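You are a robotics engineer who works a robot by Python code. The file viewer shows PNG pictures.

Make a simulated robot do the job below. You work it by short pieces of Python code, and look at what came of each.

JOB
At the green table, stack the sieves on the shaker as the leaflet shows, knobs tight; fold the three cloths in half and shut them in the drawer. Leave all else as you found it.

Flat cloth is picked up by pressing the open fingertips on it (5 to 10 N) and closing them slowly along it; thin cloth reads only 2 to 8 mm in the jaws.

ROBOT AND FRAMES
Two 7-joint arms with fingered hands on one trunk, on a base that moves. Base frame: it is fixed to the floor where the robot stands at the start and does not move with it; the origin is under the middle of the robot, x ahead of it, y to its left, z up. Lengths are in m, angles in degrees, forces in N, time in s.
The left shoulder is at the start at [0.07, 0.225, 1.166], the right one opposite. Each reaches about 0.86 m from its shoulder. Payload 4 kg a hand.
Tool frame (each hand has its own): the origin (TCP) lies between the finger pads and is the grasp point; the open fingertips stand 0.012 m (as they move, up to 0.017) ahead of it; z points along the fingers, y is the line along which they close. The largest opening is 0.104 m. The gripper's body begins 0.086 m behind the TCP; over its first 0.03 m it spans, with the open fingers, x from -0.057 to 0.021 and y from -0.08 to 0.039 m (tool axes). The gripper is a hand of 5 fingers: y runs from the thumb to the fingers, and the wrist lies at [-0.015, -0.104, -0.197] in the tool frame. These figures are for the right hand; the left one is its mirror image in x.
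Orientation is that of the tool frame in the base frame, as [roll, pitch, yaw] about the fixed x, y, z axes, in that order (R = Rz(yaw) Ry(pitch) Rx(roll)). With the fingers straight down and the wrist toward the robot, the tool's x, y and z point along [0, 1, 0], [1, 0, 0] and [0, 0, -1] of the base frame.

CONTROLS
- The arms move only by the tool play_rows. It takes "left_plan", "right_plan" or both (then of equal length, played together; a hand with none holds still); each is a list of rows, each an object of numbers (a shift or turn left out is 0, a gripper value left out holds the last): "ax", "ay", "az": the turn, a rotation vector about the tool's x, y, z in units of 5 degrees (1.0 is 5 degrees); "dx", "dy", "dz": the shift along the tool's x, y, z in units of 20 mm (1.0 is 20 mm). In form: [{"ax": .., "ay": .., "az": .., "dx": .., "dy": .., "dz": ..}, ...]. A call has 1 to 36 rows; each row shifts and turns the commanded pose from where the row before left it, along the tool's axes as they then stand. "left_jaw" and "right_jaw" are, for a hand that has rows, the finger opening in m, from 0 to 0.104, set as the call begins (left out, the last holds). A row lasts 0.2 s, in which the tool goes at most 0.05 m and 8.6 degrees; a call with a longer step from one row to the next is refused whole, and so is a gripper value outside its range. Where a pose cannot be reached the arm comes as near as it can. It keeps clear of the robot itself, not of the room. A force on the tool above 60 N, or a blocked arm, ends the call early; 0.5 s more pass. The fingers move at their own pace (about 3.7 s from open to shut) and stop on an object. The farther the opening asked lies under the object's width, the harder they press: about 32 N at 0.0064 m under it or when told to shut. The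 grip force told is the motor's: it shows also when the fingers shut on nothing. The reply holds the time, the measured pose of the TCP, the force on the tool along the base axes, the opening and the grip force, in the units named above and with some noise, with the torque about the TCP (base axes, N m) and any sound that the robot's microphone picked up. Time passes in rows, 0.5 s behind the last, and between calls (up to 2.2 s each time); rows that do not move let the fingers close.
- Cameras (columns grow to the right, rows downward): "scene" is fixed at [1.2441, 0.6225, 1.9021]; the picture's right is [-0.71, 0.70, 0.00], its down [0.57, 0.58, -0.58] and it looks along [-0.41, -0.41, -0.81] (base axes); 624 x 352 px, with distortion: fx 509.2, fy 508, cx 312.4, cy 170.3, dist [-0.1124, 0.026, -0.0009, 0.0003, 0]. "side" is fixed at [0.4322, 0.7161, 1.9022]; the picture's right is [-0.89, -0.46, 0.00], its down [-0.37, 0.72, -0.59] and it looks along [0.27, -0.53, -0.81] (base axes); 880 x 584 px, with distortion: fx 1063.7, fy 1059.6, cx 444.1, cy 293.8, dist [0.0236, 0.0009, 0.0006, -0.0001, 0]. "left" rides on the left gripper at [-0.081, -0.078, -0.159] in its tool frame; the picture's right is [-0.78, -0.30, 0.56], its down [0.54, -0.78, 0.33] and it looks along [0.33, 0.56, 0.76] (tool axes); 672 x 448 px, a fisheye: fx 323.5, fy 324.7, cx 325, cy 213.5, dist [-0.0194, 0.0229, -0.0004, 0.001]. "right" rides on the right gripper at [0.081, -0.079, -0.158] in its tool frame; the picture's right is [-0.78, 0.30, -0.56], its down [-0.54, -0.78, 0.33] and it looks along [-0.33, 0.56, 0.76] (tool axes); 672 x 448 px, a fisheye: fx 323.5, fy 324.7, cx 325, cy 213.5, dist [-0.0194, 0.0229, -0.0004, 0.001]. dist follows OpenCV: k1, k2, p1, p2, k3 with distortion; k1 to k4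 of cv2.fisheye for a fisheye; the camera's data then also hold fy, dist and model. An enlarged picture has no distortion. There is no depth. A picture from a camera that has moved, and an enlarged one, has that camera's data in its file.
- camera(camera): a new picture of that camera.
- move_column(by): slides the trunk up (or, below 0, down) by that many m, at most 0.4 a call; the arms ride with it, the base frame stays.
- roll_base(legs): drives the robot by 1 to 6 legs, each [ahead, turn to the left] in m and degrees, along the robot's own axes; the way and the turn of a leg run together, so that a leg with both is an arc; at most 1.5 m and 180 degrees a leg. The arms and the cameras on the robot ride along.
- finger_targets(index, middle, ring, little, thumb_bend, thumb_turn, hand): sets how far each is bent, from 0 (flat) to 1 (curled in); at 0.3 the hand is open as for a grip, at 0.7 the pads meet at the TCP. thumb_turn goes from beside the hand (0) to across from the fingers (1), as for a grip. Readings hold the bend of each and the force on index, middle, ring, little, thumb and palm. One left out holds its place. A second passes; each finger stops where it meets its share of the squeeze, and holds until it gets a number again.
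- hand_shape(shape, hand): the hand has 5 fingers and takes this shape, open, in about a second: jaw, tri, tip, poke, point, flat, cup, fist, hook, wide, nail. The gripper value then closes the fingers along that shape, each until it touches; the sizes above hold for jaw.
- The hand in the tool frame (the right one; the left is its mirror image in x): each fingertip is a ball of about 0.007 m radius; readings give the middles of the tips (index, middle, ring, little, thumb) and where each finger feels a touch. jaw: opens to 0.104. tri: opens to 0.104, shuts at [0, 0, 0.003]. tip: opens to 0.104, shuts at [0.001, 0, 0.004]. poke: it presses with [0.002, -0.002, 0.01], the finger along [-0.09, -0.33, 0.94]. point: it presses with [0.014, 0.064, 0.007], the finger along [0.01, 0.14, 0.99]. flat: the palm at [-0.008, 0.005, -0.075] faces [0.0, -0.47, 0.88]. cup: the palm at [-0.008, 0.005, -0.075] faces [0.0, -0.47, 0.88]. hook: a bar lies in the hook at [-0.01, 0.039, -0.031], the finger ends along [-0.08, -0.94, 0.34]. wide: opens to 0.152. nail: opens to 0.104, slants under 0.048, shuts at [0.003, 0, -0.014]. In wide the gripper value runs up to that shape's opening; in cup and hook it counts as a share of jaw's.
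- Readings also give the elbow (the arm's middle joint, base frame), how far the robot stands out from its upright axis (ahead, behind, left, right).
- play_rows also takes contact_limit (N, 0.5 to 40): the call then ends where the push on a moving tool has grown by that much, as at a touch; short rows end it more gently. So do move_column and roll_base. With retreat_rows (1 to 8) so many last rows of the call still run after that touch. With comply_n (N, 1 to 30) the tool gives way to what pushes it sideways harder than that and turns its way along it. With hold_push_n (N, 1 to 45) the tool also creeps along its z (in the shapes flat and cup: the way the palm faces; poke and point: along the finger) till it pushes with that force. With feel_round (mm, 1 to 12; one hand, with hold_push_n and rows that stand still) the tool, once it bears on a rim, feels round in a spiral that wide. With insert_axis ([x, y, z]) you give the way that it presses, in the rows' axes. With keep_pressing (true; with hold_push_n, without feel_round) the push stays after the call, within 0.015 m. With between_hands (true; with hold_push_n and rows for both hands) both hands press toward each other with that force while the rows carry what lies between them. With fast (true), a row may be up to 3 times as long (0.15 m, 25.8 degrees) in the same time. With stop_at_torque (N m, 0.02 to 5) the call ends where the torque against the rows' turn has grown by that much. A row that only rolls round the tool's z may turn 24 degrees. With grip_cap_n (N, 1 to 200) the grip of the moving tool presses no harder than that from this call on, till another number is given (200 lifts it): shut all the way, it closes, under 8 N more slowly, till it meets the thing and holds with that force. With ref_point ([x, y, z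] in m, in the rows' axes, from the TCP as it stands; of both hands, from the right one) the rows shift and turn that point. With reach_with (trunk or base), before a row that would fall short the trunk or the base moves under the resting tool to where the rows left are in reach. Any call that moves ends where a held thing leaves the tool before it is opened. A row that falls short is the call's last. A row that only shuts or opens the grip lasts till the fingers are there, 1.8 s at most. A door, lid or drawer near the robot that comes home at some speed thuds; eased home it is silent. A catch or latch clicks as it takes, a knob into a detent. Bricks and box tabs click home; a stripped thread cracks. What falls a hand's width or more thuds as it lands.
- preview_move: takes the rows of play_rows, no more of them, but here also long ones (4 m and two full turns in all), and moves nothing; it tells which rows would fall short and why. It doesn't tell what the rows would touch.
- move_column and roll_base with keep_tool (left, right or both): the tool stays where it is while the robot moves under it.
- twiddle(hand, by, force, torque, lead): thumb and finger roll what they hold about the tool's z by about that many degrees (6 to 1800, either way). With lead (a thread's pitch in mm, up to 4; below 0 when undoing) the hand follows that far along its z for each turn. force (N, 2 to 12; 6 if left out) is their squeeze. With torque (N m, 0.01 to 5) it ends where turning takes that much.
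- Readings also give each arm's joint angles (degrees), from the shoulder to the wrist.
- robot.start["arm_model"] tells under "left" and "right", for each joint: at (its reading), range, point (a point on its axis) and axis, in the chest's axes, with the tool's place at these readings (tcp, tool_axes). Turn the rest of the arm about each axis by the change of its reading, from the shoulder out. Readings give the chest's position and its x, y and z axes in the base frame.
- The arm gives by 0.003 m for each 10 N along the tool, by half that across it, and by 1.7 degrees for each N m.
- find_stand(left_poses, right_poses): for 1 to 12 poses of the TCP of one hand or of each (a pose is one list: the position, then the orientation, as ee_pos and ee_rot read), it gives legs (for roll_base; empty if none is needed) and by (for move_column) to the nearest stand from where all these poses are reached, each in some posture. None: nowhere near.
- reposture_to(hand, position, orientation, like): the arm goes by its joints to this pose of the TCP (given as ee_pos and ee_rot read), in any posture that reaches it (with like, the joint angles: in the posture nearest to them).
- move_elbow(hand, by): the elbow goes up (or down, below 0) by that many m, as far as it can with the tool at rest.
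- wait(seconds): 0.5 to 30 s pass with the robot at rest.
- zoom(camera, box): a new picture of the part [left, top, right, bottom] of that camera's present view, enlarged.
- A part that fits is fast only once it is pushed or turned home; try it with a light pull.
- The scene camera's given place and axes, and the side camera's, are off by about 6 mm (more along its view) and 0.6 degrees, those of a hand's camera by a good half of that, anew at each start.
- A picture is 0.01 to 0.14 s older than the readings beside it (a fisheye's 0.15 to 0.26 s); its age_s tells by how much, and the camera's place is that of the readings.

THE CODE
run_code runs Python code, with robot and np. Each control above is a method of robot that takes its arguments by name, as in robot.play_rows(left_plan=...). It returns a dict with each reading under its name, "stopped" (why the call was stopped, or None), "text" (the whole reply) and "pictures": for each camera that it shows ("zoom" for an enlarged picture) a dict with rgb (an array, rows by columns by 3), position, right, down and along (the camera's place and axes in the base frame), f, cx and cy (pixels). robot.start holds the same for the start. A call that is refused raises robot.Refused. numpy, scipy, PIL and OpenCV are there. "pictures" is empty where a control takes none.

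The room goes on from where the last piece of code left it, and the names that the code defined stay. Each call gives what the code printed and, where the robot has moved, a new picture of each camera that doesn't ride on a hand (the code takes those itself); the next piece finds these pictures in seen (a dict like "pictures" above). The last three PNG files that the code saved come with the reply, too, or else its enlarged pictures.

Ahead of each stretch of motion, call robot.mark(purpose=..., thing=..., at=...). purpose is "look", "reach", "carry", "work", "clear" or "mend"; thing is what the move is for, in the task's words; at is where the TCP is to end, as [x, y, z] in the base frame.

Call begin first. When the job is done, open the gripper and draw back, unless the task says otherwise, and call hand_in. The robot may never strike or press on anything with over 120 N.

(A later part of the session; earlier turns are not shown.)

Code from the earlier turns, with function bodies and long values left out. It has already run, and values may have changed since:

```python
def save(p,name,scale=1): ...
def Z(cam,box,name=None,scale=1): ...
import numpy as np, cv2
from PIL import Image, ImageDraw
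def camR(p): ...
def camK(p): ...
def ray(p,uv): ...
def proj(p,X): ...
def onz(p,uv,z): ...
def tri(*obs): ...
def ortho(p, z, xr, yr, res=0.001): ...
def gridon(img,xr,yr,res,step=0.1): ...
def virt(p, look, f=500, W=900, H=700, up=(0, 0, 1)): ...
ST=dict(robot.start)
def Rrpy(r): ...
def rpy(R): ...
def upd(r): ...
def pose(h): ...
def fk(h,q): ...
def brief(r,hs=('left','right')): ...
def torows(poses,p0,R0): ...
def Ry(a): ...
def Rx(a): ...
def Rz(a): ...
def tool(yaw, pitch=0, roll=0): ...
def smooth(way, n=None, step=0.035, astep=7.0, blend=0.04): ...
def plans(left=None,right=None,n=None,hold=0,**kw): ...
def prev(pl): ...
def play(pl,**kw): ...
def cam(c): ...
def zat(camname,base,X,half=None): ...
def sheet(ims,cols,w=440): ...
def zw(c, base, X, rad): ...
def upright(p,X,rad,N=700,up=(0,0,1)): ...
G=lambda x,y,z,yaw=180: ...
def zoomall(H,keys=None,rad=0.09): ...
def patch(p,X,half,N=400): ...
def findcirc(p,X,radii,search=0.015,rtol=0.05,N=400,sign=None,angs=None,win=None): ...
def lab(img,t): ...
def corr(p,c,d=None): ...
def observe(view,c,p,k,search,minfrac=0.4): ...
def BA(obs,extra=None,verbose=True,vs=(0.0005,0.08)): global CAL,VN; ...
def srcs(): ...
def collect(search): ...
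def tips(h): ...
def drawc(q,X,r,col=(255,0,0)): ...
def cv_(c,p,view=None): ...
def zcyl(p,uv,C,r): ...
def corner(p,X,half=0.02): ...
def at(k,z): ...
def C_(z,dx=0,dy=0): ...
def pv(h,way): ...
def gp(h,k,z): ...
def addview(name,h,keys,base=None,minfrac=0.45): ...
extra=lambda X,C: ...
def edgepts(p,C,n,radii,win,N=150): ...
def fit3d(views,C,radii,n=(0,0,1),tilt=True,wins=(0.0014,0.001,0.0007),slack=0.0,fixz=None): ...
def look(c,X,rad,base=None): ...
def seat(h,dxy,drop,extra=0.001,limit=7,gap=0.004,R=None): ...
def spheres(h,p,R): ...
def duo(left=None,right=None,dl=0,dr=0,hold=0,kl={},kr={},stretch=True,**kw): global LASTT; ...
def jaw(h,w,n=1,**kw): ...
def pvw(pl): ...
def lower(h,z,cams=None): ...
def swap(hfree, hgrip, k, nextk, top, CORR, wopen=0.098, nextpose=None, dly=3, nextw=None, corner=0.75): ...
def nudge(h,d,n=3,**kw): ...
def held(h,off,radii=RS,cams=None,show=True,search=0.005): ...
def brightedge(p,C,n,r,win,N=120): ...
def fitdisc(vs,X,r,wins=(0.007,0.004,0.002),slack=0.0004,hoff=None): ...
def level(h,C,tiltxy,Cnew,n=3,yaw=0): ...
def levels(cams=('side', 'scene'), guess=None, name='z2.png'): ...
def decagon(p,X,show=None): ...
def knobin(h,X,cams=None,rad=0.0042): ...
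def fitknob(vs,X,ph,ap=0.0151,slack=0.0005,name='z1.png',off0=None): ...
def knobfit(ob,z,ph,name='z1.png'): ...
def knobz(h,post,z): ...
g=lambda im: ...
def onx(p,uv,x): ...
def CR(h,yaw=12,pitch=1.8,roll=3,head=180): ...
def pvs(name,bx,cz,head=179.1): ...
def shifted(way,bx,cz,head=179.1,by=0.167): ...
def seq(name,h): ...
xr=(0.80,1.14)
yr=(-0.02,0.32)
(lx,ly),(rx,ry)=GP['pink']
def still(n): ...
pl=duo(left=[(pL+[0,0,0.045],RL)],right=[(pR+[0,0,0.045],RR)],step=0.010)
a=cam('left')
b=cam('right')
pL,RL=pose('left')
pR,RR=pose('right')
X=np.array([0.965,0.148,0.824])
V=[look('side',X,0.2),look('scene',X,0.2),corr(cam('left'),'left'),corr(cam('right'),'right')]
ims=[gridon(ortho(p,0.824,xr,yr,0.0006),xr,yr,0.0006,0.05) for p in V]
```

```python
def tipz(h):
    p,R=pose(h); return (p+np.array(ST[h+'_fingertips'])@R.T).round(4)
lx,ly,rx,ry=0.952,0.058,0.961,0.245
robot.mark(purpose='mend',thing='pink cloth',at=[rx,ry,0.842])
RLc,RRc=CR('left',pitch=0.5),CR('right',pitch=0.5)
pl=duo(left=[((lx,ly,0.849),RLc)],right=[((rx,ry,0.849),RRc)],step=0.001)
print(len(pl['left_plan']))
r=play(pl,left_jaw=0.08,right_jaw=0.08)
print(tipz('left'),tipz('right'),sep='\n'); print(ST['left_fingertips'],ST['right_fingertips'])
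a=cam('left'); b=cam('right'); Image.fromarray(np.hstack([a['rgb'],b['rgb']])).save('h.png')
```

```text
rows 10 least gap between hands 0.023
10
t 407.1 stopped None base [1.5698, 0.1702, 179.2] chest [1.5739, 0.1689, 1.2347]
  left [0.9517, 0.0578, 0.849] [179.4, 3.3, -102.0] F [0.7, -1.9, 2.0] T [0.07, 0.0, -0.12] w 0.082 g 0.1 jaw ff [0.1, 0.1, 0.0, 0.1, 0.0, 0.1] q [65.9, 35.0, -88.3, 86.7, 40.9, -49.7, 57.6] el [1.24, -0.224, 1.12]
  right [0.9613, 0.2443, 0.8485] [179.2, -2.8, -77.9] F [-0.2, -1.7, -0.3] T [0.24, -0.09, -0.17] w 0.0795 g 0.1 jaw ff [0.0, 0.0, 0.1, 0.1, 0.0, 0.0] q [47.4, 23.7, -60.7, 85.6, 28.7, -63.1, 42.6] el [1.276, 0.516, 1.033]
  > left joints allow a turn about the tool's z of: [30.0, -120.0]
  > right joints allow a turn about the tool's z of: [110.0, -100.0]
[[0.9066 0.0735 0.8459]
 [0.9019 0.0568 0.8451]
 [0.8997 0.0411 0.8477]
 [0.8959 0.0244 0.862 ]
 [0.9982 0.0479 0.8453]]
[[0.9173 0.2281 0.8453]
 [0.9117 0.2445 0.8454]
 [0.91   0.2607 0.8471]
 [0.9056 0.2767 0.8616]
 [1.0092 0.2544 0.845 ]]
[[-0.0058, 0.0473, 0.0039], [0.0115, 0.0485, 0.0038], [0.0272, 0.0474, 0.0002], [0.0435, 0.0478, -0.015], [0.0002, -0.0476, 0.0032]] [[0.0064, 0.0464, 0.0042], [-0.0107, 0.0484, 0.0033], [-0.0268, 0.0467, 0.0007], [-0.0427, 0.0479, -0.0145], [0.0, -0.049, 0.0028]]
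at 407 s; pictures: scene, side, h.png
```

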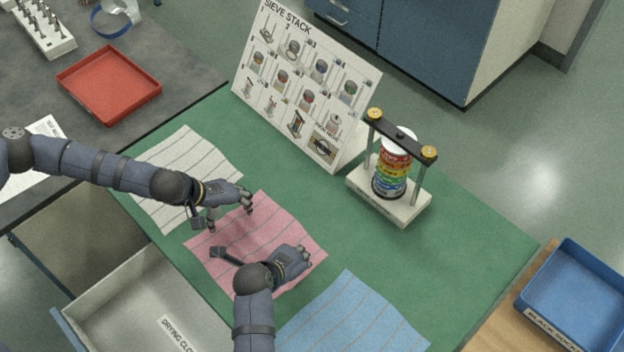

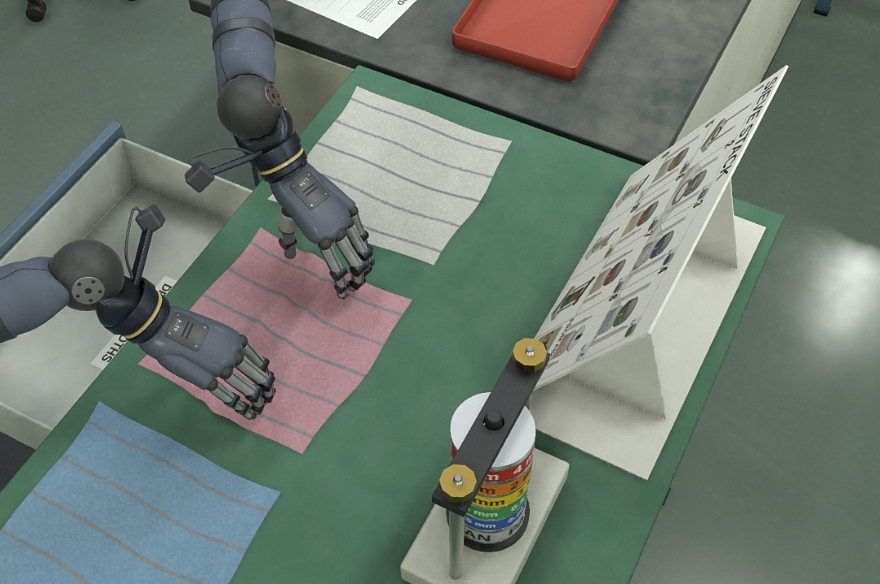

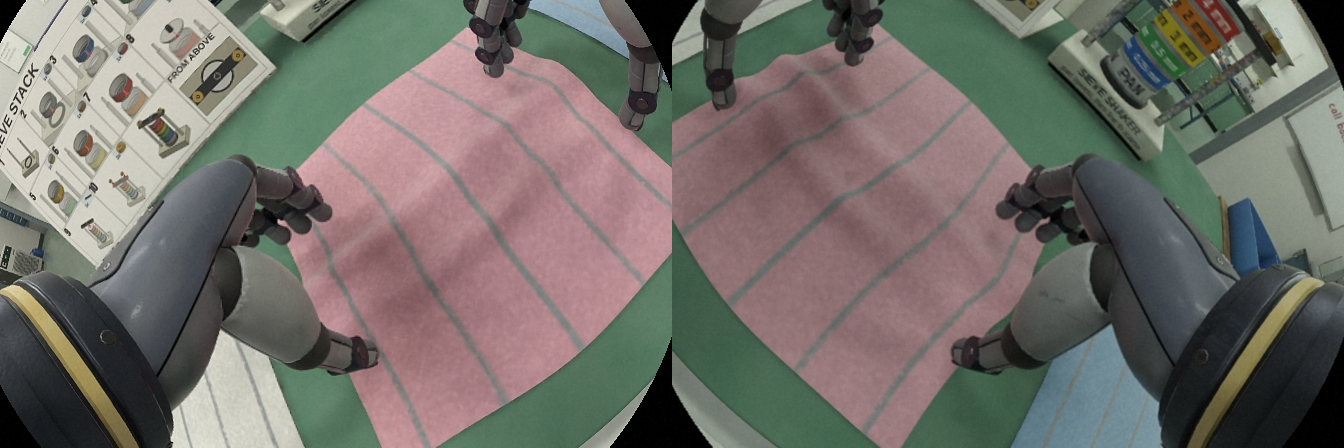

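```python
T0={h:(np.array(ST[h+'_contact_force']),np.array(ST[h+'_wrist_torque'])) for h in('left','right')}
robot.mark(purpose='mend',thing='pink cloth',at=[rx,ry,0.832])
rows=[dict(dz=0.25)]*2+[dict(dx=0.0)]*5
r=play({'left_plan':rows,'right_plan':rows},hold_push_n=9)
for h in('left','right'):
    dF=np.array(ST[h+'_contact_force'])-T0[h][0]; dT=np.array(ST[h+'_wrist_torque'])-T0[h][1]
    print(h,'dF',dF,'dT',dT,'cop x',round(-dT[1]/dF[2],3),'cop y',round(dT[0]/dF[2],3)); print(tipz(h))
```

```text
t 409.0 stopped None base [1.5698, 0.1702, 179.2] chest [1.5771, 0.1693, 1.2348]
  left [0.9541, 0.0599, 0.8327] [179.5, 2.9, -102.0] F [1.9, -1.9, 9.1] T [-0.31, -0.38, -0.13] w 0.0757 g 6.4 jaw ff [0.0, 0.0, 0.0, 0.1, 0.0, 0.0] q [64.2, 33.7, -88.4, 84.5, 39.4, -48.6, 57.8] el [1.241, -0.217, 1.111]
  right [0.9616, 0.2436, 0.8318] [179.1, -2.9, -78.0] F [-1.0, 2.4, 8.8] T [0.08, -0.22, -0.03] w 0.0796 g 0.0 jaw ff [0.0, 0.0, 0.1, 0.0, 0.1, 0.1] q [46.2, 22.8, -61.0, 82.9, 27.6, -60.7, 42.3] el [1.278, 0.51, 1.027]
  > left_mean force: [0.23, -1.14, 4.85]
  > right_mean force: [-0.54, 1.4, 7.91]
  > left joints allow a turn about the tool's z of: [30.0, -120.0]
  > right joints allow a turn about the tool's z of: [110.0, -100.0]
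left dF [1.2 0.  7.1] dT [-0.38 -0.38 -0.01] cop x 0.054 cop y -0.054
[[0.9174 0.0741 0.8285]
 [0.907  0.0595 0.8291]
 [0.9069 0.0424 0.8318]
 [0.9024 0.0271 0.8438]
 [0.9948 0.05   0.8282]]
right dF [-0.8  4.1  9.1] dT [-0.16 -0.13  0.14] cop x 0.014 cop y -0.018
[[0.9175 0.2275 0.8287]
 [0.912  0.2439 0.8287]
 [0.9104 0.2601 0.8305]
 [0.9059 0.2762 0.8449]
 [1.0093 0.2536 0.829 ]]
at 409 s; pictures: scene, side
```

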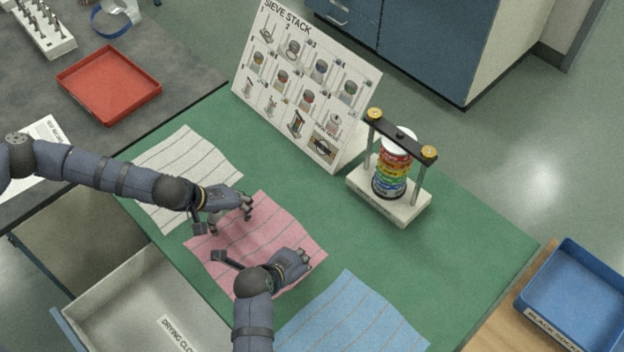

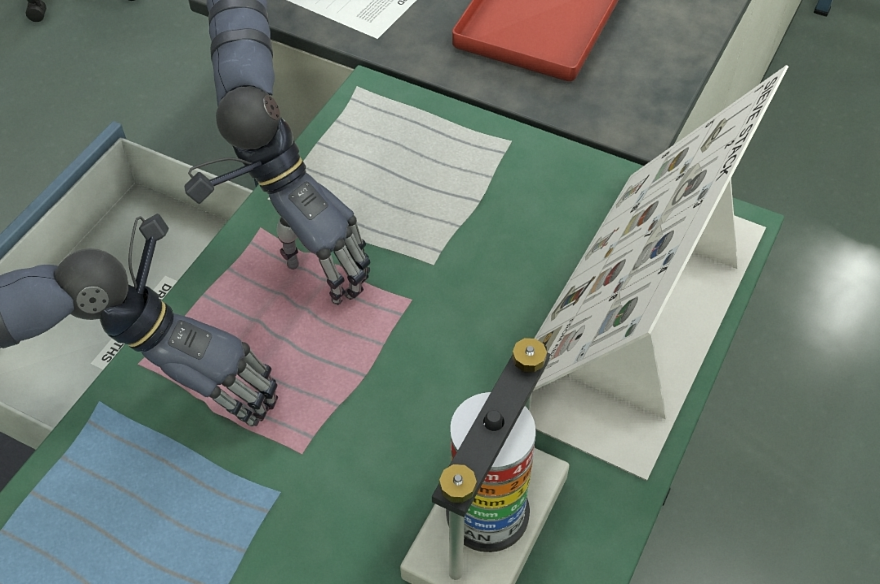

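```python
robot.mark(purpose='work',thing='pink cloth',at=[rx,ry,0.832])
r=play(still(5),hold_push_n=9,left_jaw=0.035,right_jaw=0.035)
print(tipz('left'),tipz('right'),sep='\n')
def pinchview(name='z.png',dz=0.0,rad=0.07):
    pL,_=pose('left'); pR,_=pose('right'); ims=[]
    for c,X in(('left',pR),('right',pL)):
        p=look(c,X+[0,0,dz],rad,base=cam(c)); ims.append(upright(p,X+[0,0,dz],rad*1.05,700)['rgb'])
    Image.fromarray(g(np.hstack(ims))).save(name)
pinchview()
a=cam('left'); b=cam('right'); Image.fromarray(np.hstack([a['rgb'],b['rgb']])).save('h.png')
```

```text
t 411.9 stopped None base [1.5698, 0.1702, 179.2] chest [1.5758, 0.1691, 1.2348]
  left [0.9505, 0.062, 0.8317] [179.1, 3.1, -102.2] F [-3.5, 0.3, 10.2] T [-0.11, -0.17, -0.13] w 0.0163 g 0.8 jaw ff [0.1, 0.1, 0.1, 0.0, 0.0, 0.0] q [64.0, 33.4, -88.2, 84.0, 39.0, -48.0, 57.7] el [1.24, -0.216, 1.11]
  right [0.9591, 0.2417, 0.8314] [178.8, -3.1, -77.7] F [-5.1, -1.7, 9.7] T [0.18, 0.13, 0.1] w 0.0195 g 0.3 jaw ff [0.0, 0.1, 0.0, 0.0, 0.1, 0.1] q [46.2, 22.6, -60.9, 82.6, 27.6, -60.1, 42.2] el [1.278, 0.509, 1.026]
  > left_mean force: [-3.8, 0.64, 9.68]
  > right_mean force: [-5.0, -2.02, 9.33]
  > left joints allow a turn about the tool's z of: [30.0, -120.0]
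  > right joints allow a turn about the tool's z of: [110.0, -100.0]
[[0.9392 0.0709 0.8299]
 [0.9345 0.0555 0.8281]
 [0.9271 0.0399 0.83  ]
 [0.9305 0.0224 0.8418]
 [0.9602 0.0608 0.8308]]
[[0.9491 0.234  0.827 ]
 [0.937  0.2471 0.828 ]
 [0.9428 0.2663 0.8304]
 [0.9378 0.2809 0.8419]
 [0.9711 0.2435 0.8302]]
at 412 s; pictures: scene, side, z.png, h.png
```

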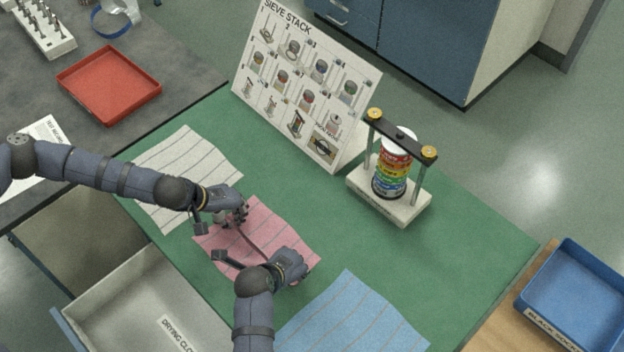

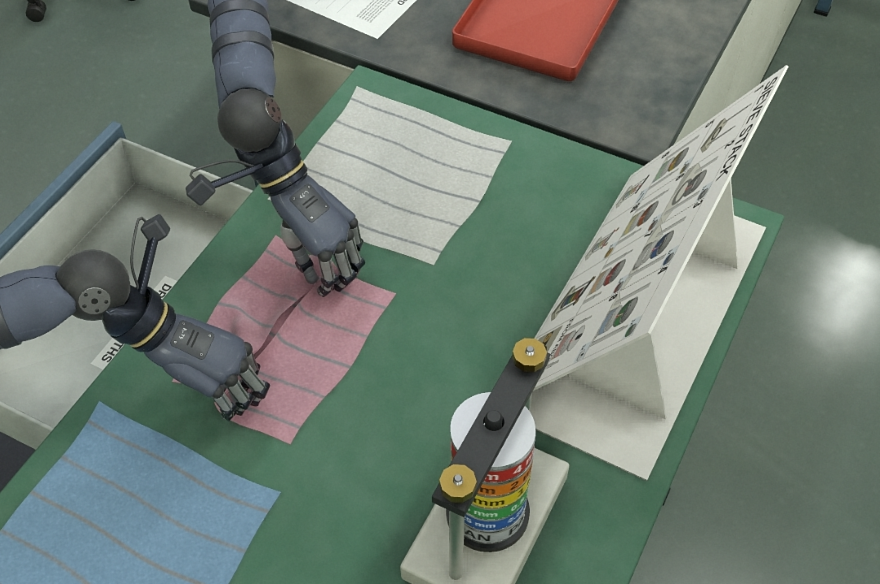

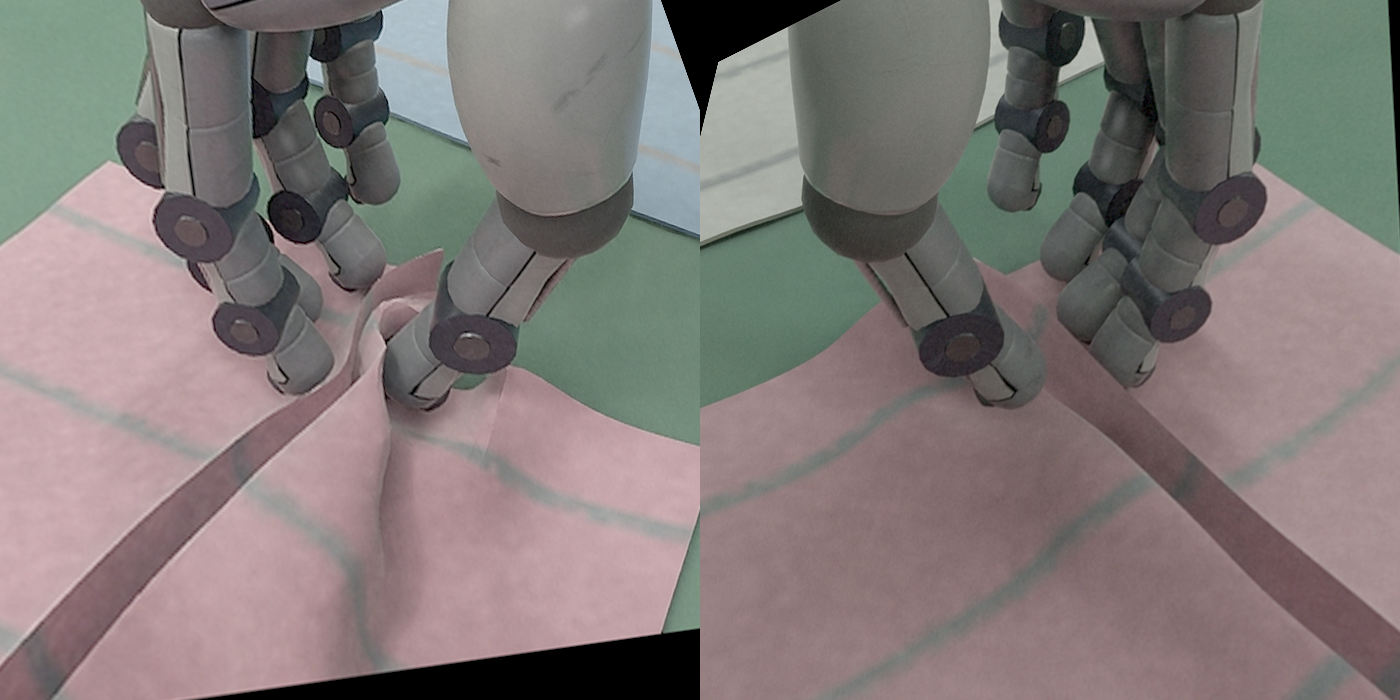

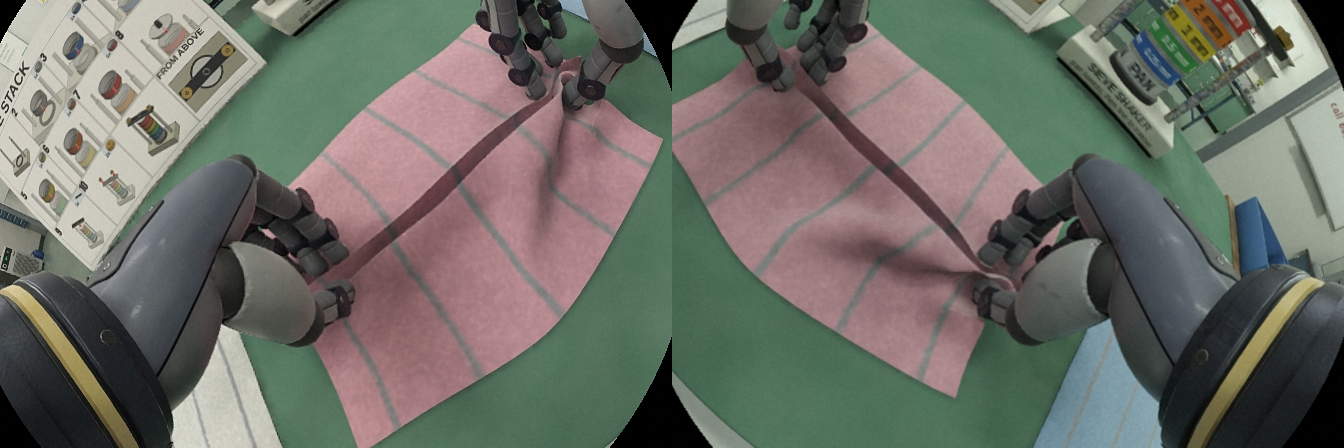

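```python
r=play(still(3),hold_push_n=7,left_jaw=0.0,right_jaw=0.0)
print(tipz('left'),tipz('right'),sep='\n')
pinchview()
```

```text
t 413.1 stopped None base [1.5698, 0.1702, 179.2] chest [1.5753, 0.1699, 1.2348]
  left [0.9509, 0.0621, 0.8315] [179.1, 3.2, -102.2] F [-1.7, -0.1, 7.6] T [0.07, 0.07, -0.07] w 0.006 g 25.1 jaw ff [0.0, 0.0, 0.0, 0.0, 0.0, 0.0] q [63.9, 33.6, -88.2, 84.1, 39.0, -47.9, 57.8] el [1.241, -0.216, 1.11]
  right [0.9595, 0.2434, 0.8315] [179.0, -3.2, -77.8] F [-4.8, -0.1, 8.5] T [-0.06, -0.08, 0.07] w 0.0085 g 24.8 jaw ff [0.0, 0.0, 0.0, 0.0, 0.0, 0.0] q [46.2, 22.8, -60.8, 82.9, 27.8, -60.3, 42.2] el [1.278, 0.51, 1.027]
  > left_mean force: [-2.72, 1.11, 6.97]
  > right_mean force: [-5.64, -2.04, 7.42]
  > left joints allow a turn about the tool's z of: [30.0, -120.0]
  > right joints allow a turn about the tool's z of: [110.0, -100.0]
[[0.9426 0.0692 0.8294]
 [0.9416 0.0525 0.8298]
 [0.9352 0.0387 0.8318]
 [0.9346 0.0203 0.8413]
 [0.9521 0.063  0.8327]]
[[0.9525 0.2334 0.8288]
 [0.9455 0.2506 0.8279]
 [0.9467 0.2681 0.829 ]
 [0.9413 0.2843 0.8409]
 [0.9645 0.2433 0.8315]]
at 414 s; pictures: scene, side, z.png
```

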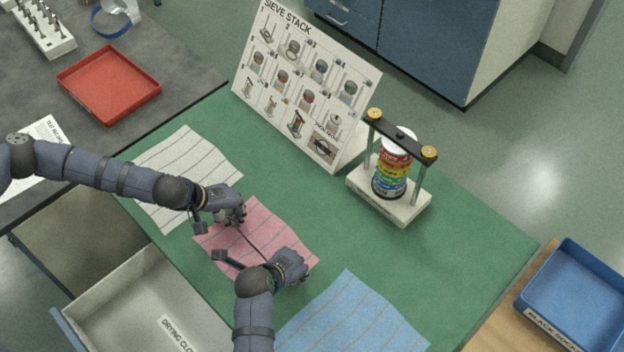

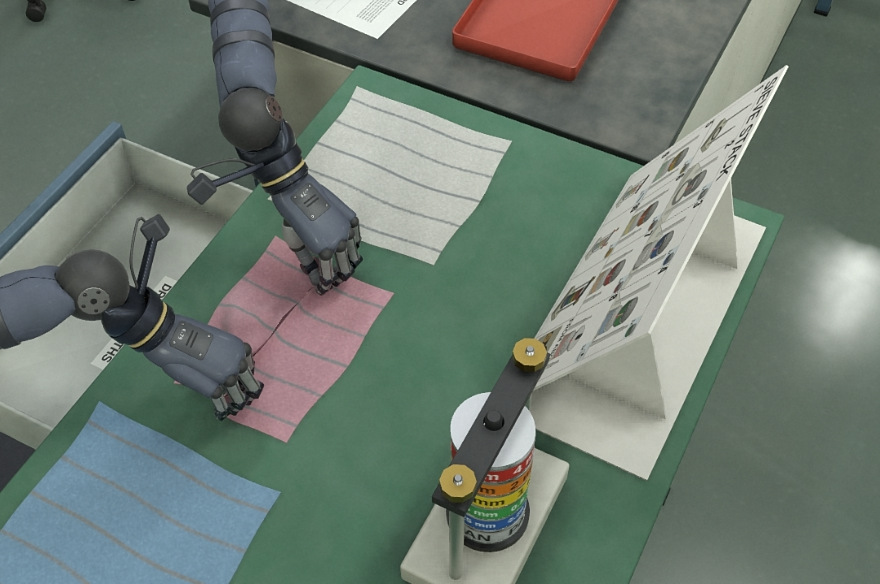

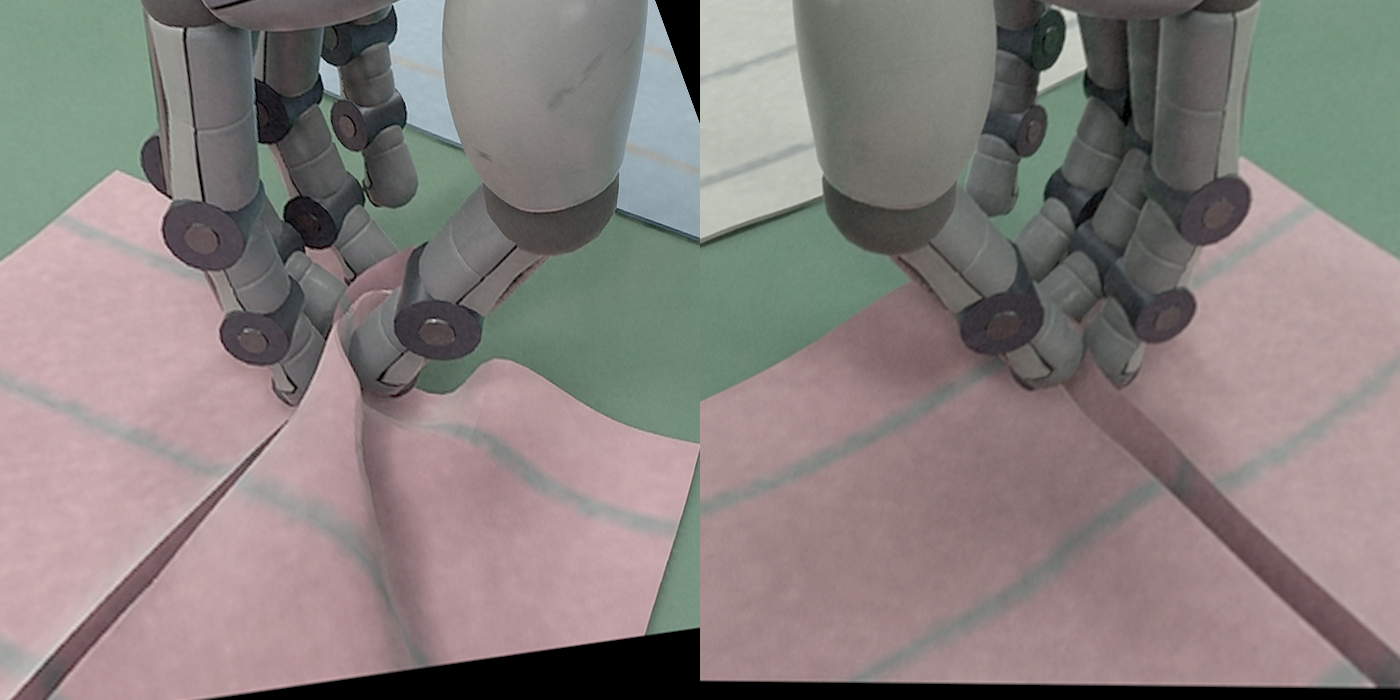

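```python
robot.mark(purpose='work',thing='pink cloth',at=[rx,ry,0.875])
pL,RL=pose('left'); pR,RR=pose('right')
pl=duo(left=[(pL+[0,0,0.045],RL)],right=[(pR+[0,0,0.045],RR)],step=0.009)
r=play(pl)
pinchview(dz=-0.015,rad=0.08)
a=cam('left'); b=cam('right'); Image.fromarray(np.hstack([a['rgb'],b['rgb']])).save('h.png')
```

```text
rows 7 least gap between hands 0.019
t 415.5 stopped None base [1.5698, 0.1702, 179.2] chest [1.5739, 0.169, 1.2347]
  left [0.9516, 0.0595, 0.871] [179.6, 3.0, -102.0] F [0.2, 0.6, -0.7] T [0.0, 0.1, -0.08] w 0.0039 g 24.9 jaw ff [0.0, 0.1, 0.2, 0.0, 0.0, 0.0] q [67.1, 35.5, -86.4, 88.7, 42.6, -53.0, 56.3] el [1.239, -0.226, 1.127]
  right [0.9606, 0.2432, 0.8706] [179.7, -3.0, -77.9] F [0.3, -0.8, -1.4] T [-0.12, 0.14, -0.19] w 0.0019 g 25.0 jaw ff [0.0, 0.0, 0.0, 0.0, 0.0, 0.1] q [48.8, 23.7, -59.2, 87.3, 30.5, -66.4, 41.8] el [1.27, 0.516, 1.039]
  > left joints allow a turn about the tool's z of: [110.0, -130.0]
  > right joints allow a turn about the tool's z of: [120.0, -100.0]
at 416 s; pictures: scene, side, z.png, h.png
```

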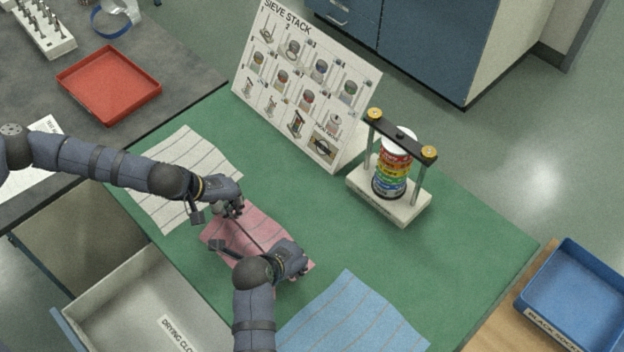

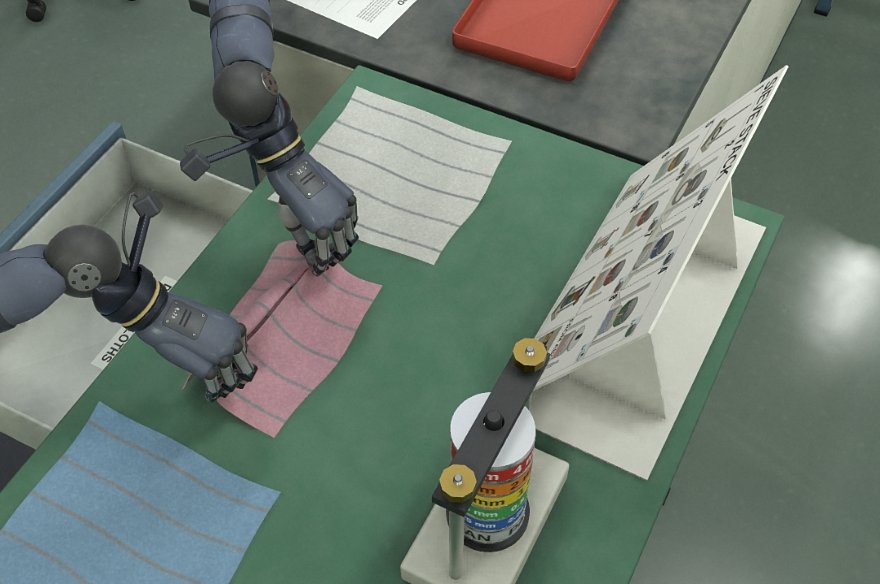

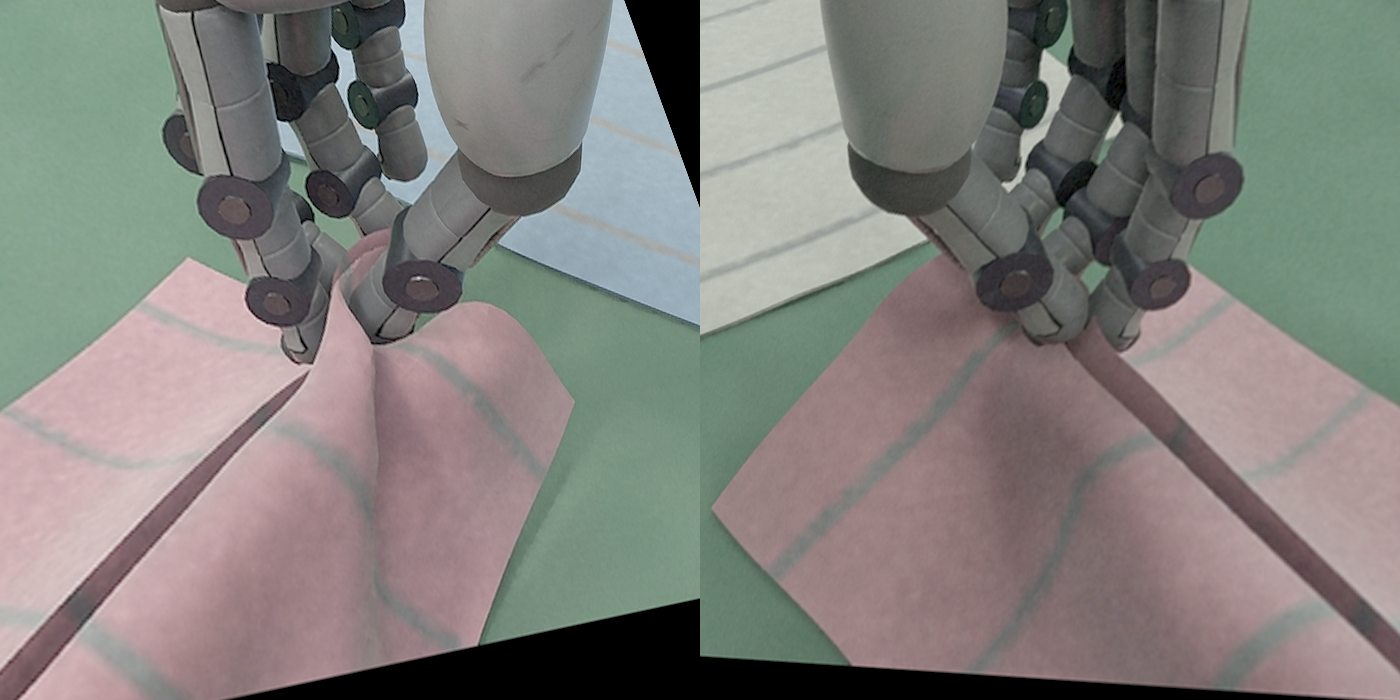

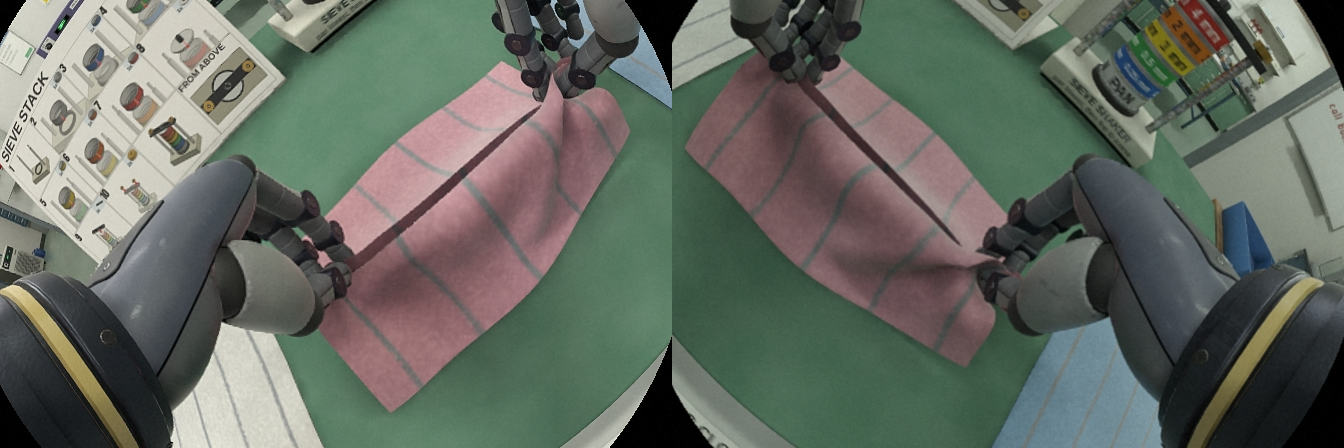

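```python
robot.mark(purpose='work',thing='pink cloth',at=[1.02,0.243,0.95])
pL,RL=pose('left'); pR,RR=pose('right')
pl=duo(left=[(pL+[0,0,0.075],RL),((1.02,0.057,0.952),RL)],right=[(pR+[0,0,0.075],RR),((1.02,0.243,0.952),RR)],step=0.018,blend=0.02)
r=play(pl)
a=cam('left'); b=cam('right'); Image.fromarray(np.hstack([a['rgb'],b['rgb']])).save('h.png')
X=np.array([1.02,0.15,0.89])
Image.fromarray(np.hstack([upright(look(c,X,0.16),X,0.17,700)['rgb'] for c in('side','scene')])).save('z.png')
```

```text
rows 9 least gap between hands 0.02
t 417.7 stopped None base [1.5698, 0.1702, 179.2] chest [1.574, 0.169, 1.2342]
  left [1.0208, 0.0578, 0.9529] [179.5, 3.1, -102.0] F [0.3, 2.8, 1.5] T [-0.16, 0.05, 0.03] w 0.0008 g 24.7 jaw ff [0.0, 0.1, 0.0, 0.0, 0.0, 0.0] q [73.1, 44.3, -84.7, 110.9, 45.0, -65.8, 63.6] el [1.258, -0.267, 1.163]
  right [1.0217, 0.2422, 0.952] [179.6, -3.1, -77.8] F [-1.0, -4.6, 0.3] T [0.13, -0.29, -0.07] w 0.0019 g 24.9 jaw ff [0.0, 0.0, 0.0, 0.0, 0.1, 0.0] q [50.9, 29.0, -56.8, 107.5, 33.5, -82.0, 48.6] el [1.273, 0.544, 1.056]
  > left joints allow a turn about the tool's z of: [200.0, -130.0]
  > right joints allow a turn about the tool's z of: [50.0, -200.0]
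at 418 s; pictures: scene, side, h.png, z.png
```

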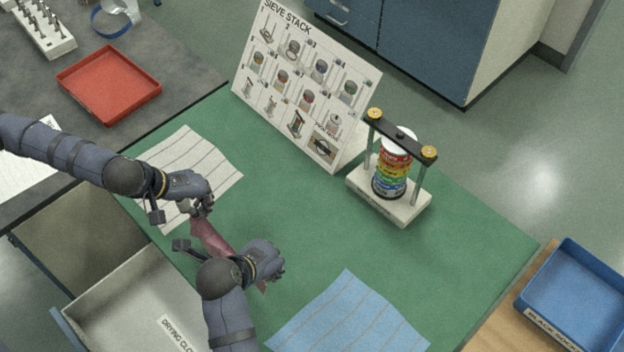

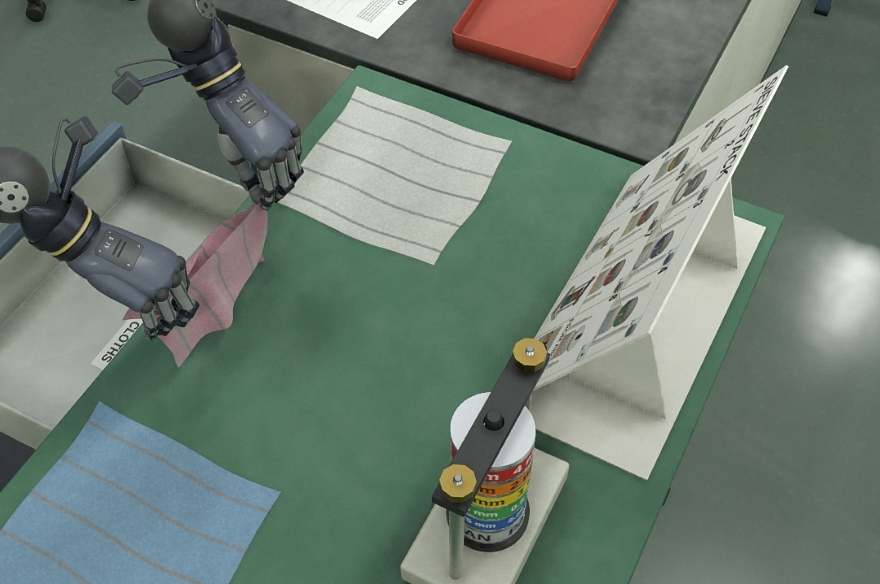

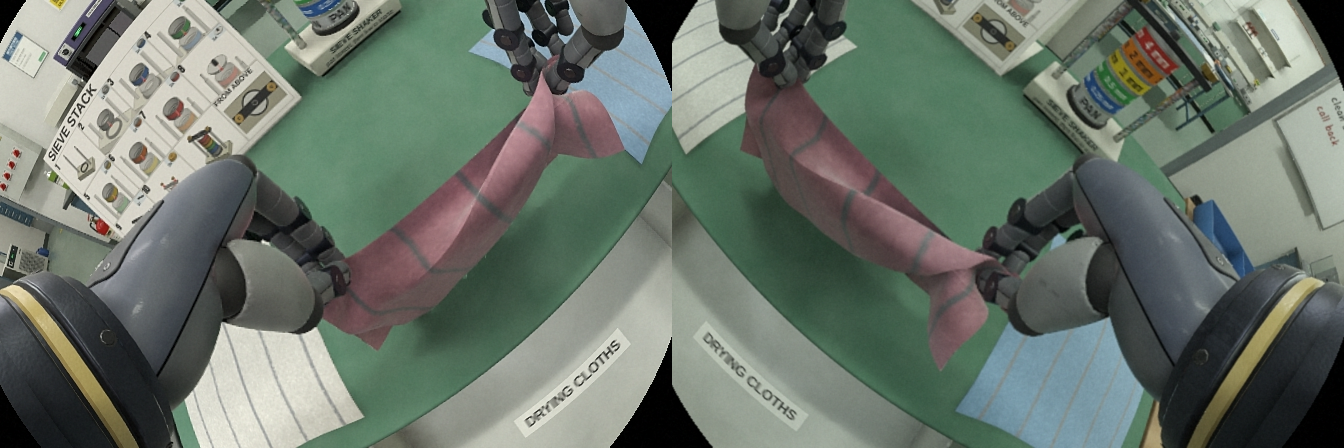

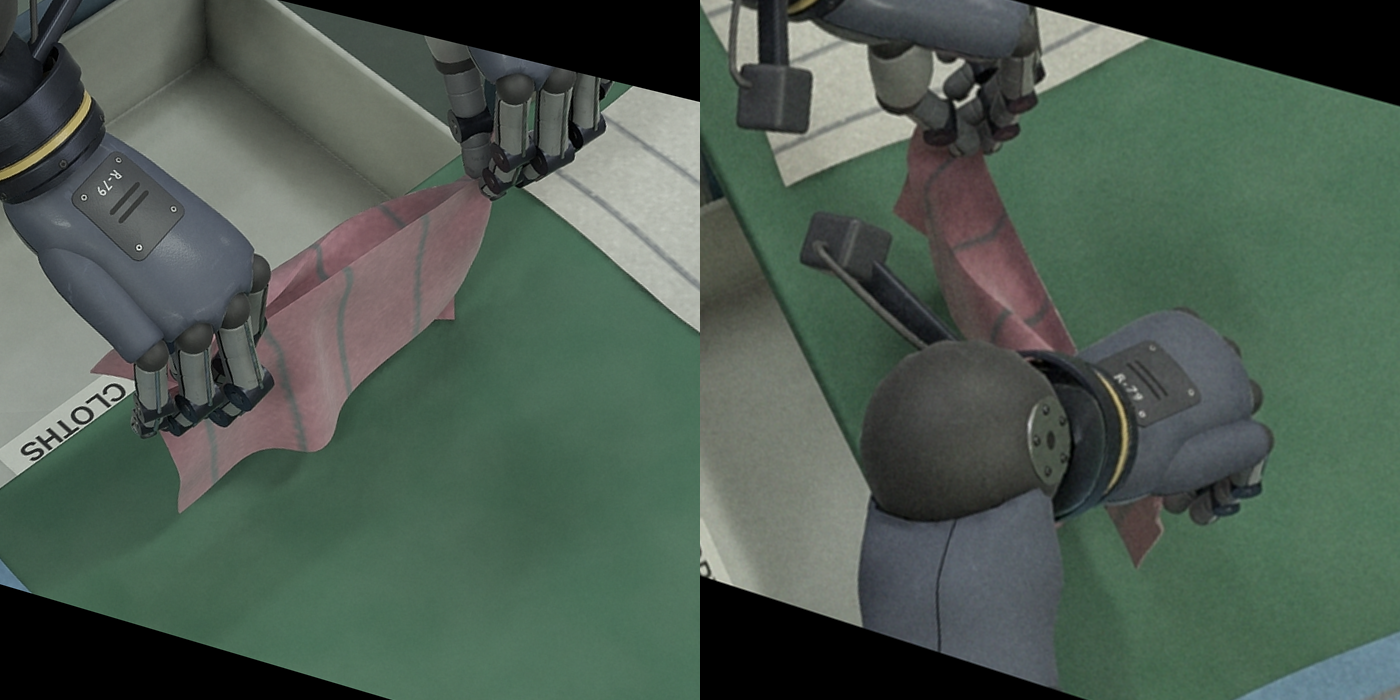

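```python
X=np.array([1.025,0.15,0.905])
V={c:upright(look(c,X,0.15,base=cam(c)),X,0.17,760) for c in('side','scene')}
for c in('left','right'): V[c]=upright(corr(cam(c),c),X,0.17,760)
def ticks(img,st=50):
    img=np.ascontiguousarray(img).copy()
    for k in range(0,img.shape[1],st):
        for j in range(0,img.shape[0],st): cv2.circle(img,(k,j),1,(255,255,0),-1)
        if k%100==0: cv2.putText(img,str(k),(k+2,12),0,0.4,(255,255,0),1)
    for j in range(100,img.shape[0],100): cv2.putText(img,str(j),(2,j),0,0.4,(255,255,0),1)
    return img
Image.fromarray(np.hstack([ticks(V['side']['rgb']),ticks(V['scene']['rgb'])])).save('z1.png')
Image.fromarray(np.hstack([ticks(V['left']['rgb']),ticks(V['right']['rgb'])])).save('z2.png')
print(ST['left_fingertips'],ST['right_fingertips'])
```

```text
[[-0.0019, 0.0113, 0.0042], [0.0113, 0.0035, 0.0033], [0.0278, 0.0045, -0.0019], [0.0419, 0.0043, -0.0119], [-0.0033, 0.0002, 0.0]] [[0.0073, 0.0077, 0.0043], [-0.0108, 0.0103, 0.0044], [-0.0282, 0.0014, 0.0007], [-0.0418, 0.0035, -0.0121], [0.0006, -0.0046, 0.0011]]
at 419 s; pictures: z1.png, z2.png
```

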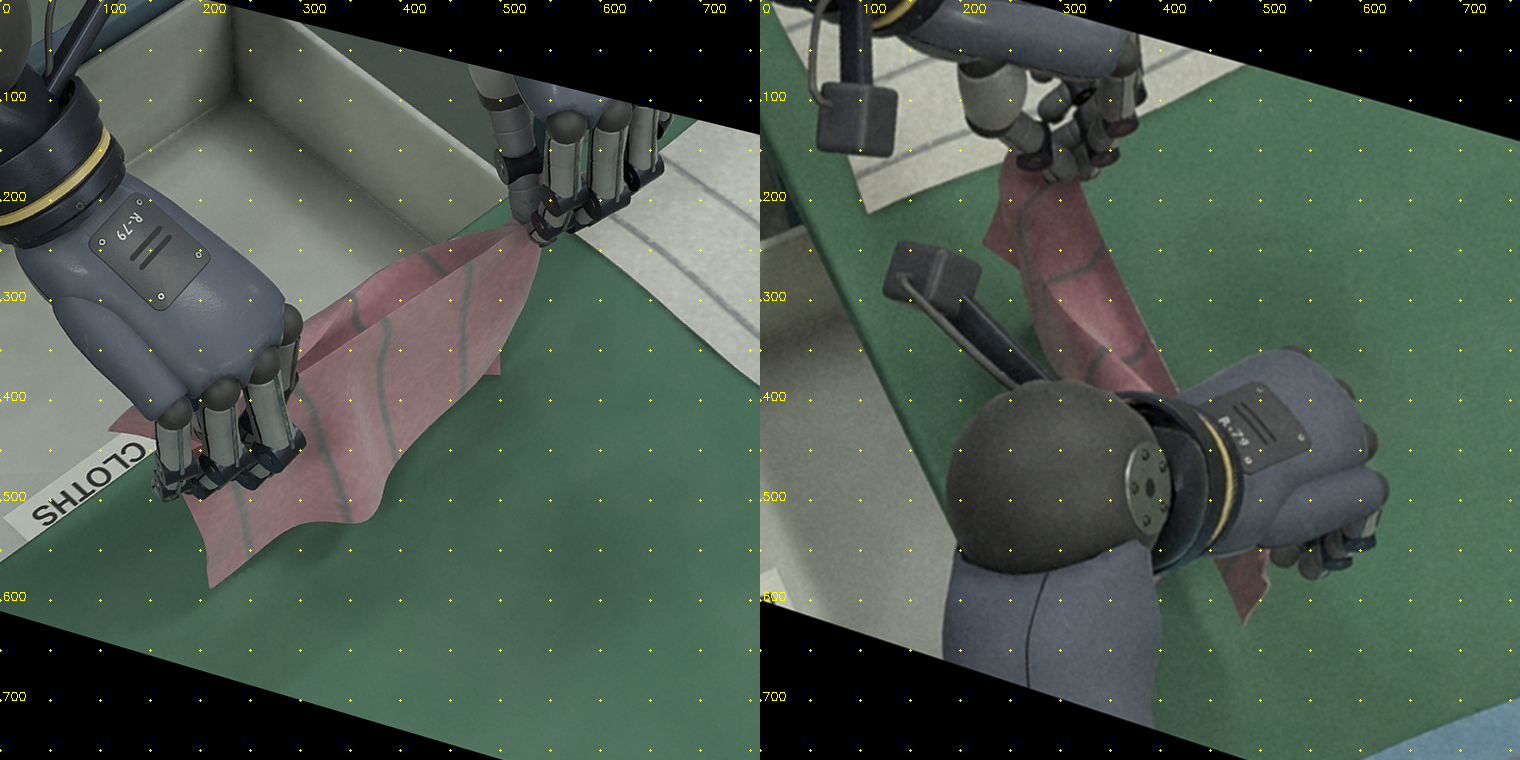

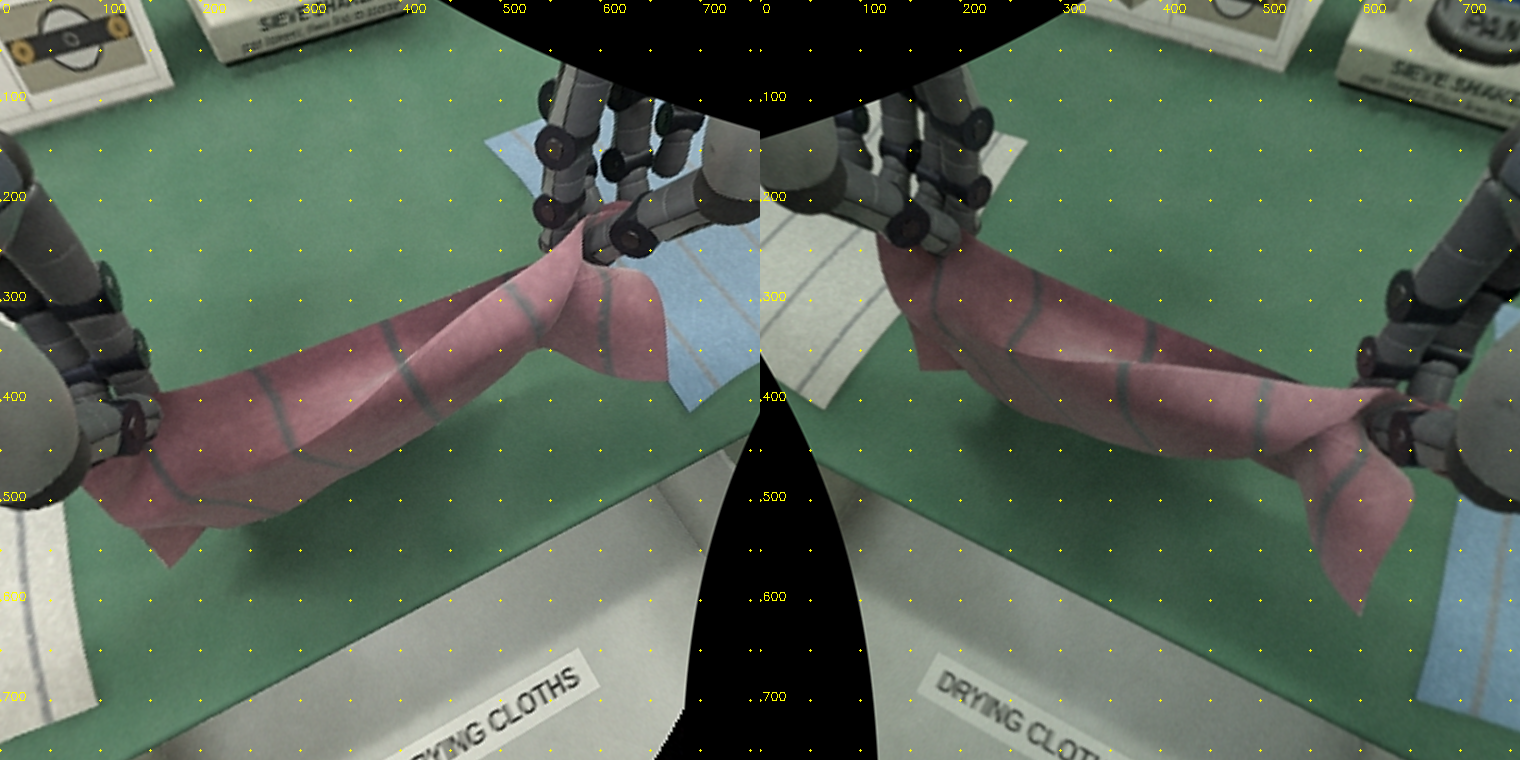

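```python
def T(**k):
    X,e=tri(*[(V[c],uv) for c,uv in k.items()]); return X.round(3),np.round(e,4)
print('far right',T(side=(210,587),scene=(486,623)))
print('near right',T(side=(108,430),left=(668,380),right=(601,615)))
print('near left',T(side=(500,374),scene=(223,243),left=(170,567),right=(161,371)))
print('ridge s2',T(side=(473,260),left=(255,367),right=(275,268),scene=(342,243)))
print('ridge s3',T(side=(386,318),left=(386,320),right=(390,321),scene=(386,343)))
print('2nd ridge s3',T(left=(404,362),right=(365,362)))
print('2nd ridge s4',T(left=(507,285),right=(505,378)))
for uv in((465,392),(395,455),(350,522),(250,557),(497,340)):
    print(uv,onx(V['side'],uv,1.012).round(3))
```

```text
far right (array([1.023, 0.256, 0.851]), array([0.0002, 0.0002]))
near right (array([1.081, 0.26 , 0.914]), array([0.0005, 0.0009, 0.0011]))
near left (array([1.044, 0.022, 0.821]), array([0.0311, 0.0125, 0.005 , 0.014 ]))
ridge s2 (array([1.02 , 0.102, 0.951]), array([0.0028, 0.0015, 0.0013, 0.002 ]))
ridge s3 (array([1.022, 0.153, 0.95 ]), array([0.0031, 0.0008, 0.0014, 0.0038]))
2nd ridge s3 (array([1.041, 0.152, 0.952]), array([0.0003, 0.0003]))
2nd ridge s4 (array([1.031, 0.198, 0.959]), array([0.0011, 0.0011]))
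(465, 392) [1.012 0.108 0.873]
(395, 455) [1.012 0.153 0.865]
(350, 522) [1.012 0.181 0.84 ]
(250, 557) [1.012 0.241 0.87 ]
(497, 340) [1.012 0.088 0.894]
at 419 s; pictures: none, as the robot has not moved
```

```python
pL,RL=pose('left'); pR,RR=pose('right')
def drape(h,y,R0):
    return [((0.83,y,0.968),R0),((0.825,y,0.945),R0),((0.975,y,0.848),CR(h,pitch=12))]
pl=duo(left=drape('left',0.058,RL),right=drape('right',0.242,RR),step=0.022,blend=0.015)
ok=pvw(pl)
```

```text
rows 19 least gap between hands 0.02
['every row is in reach']
at 419 s; pictures: scene, side
```

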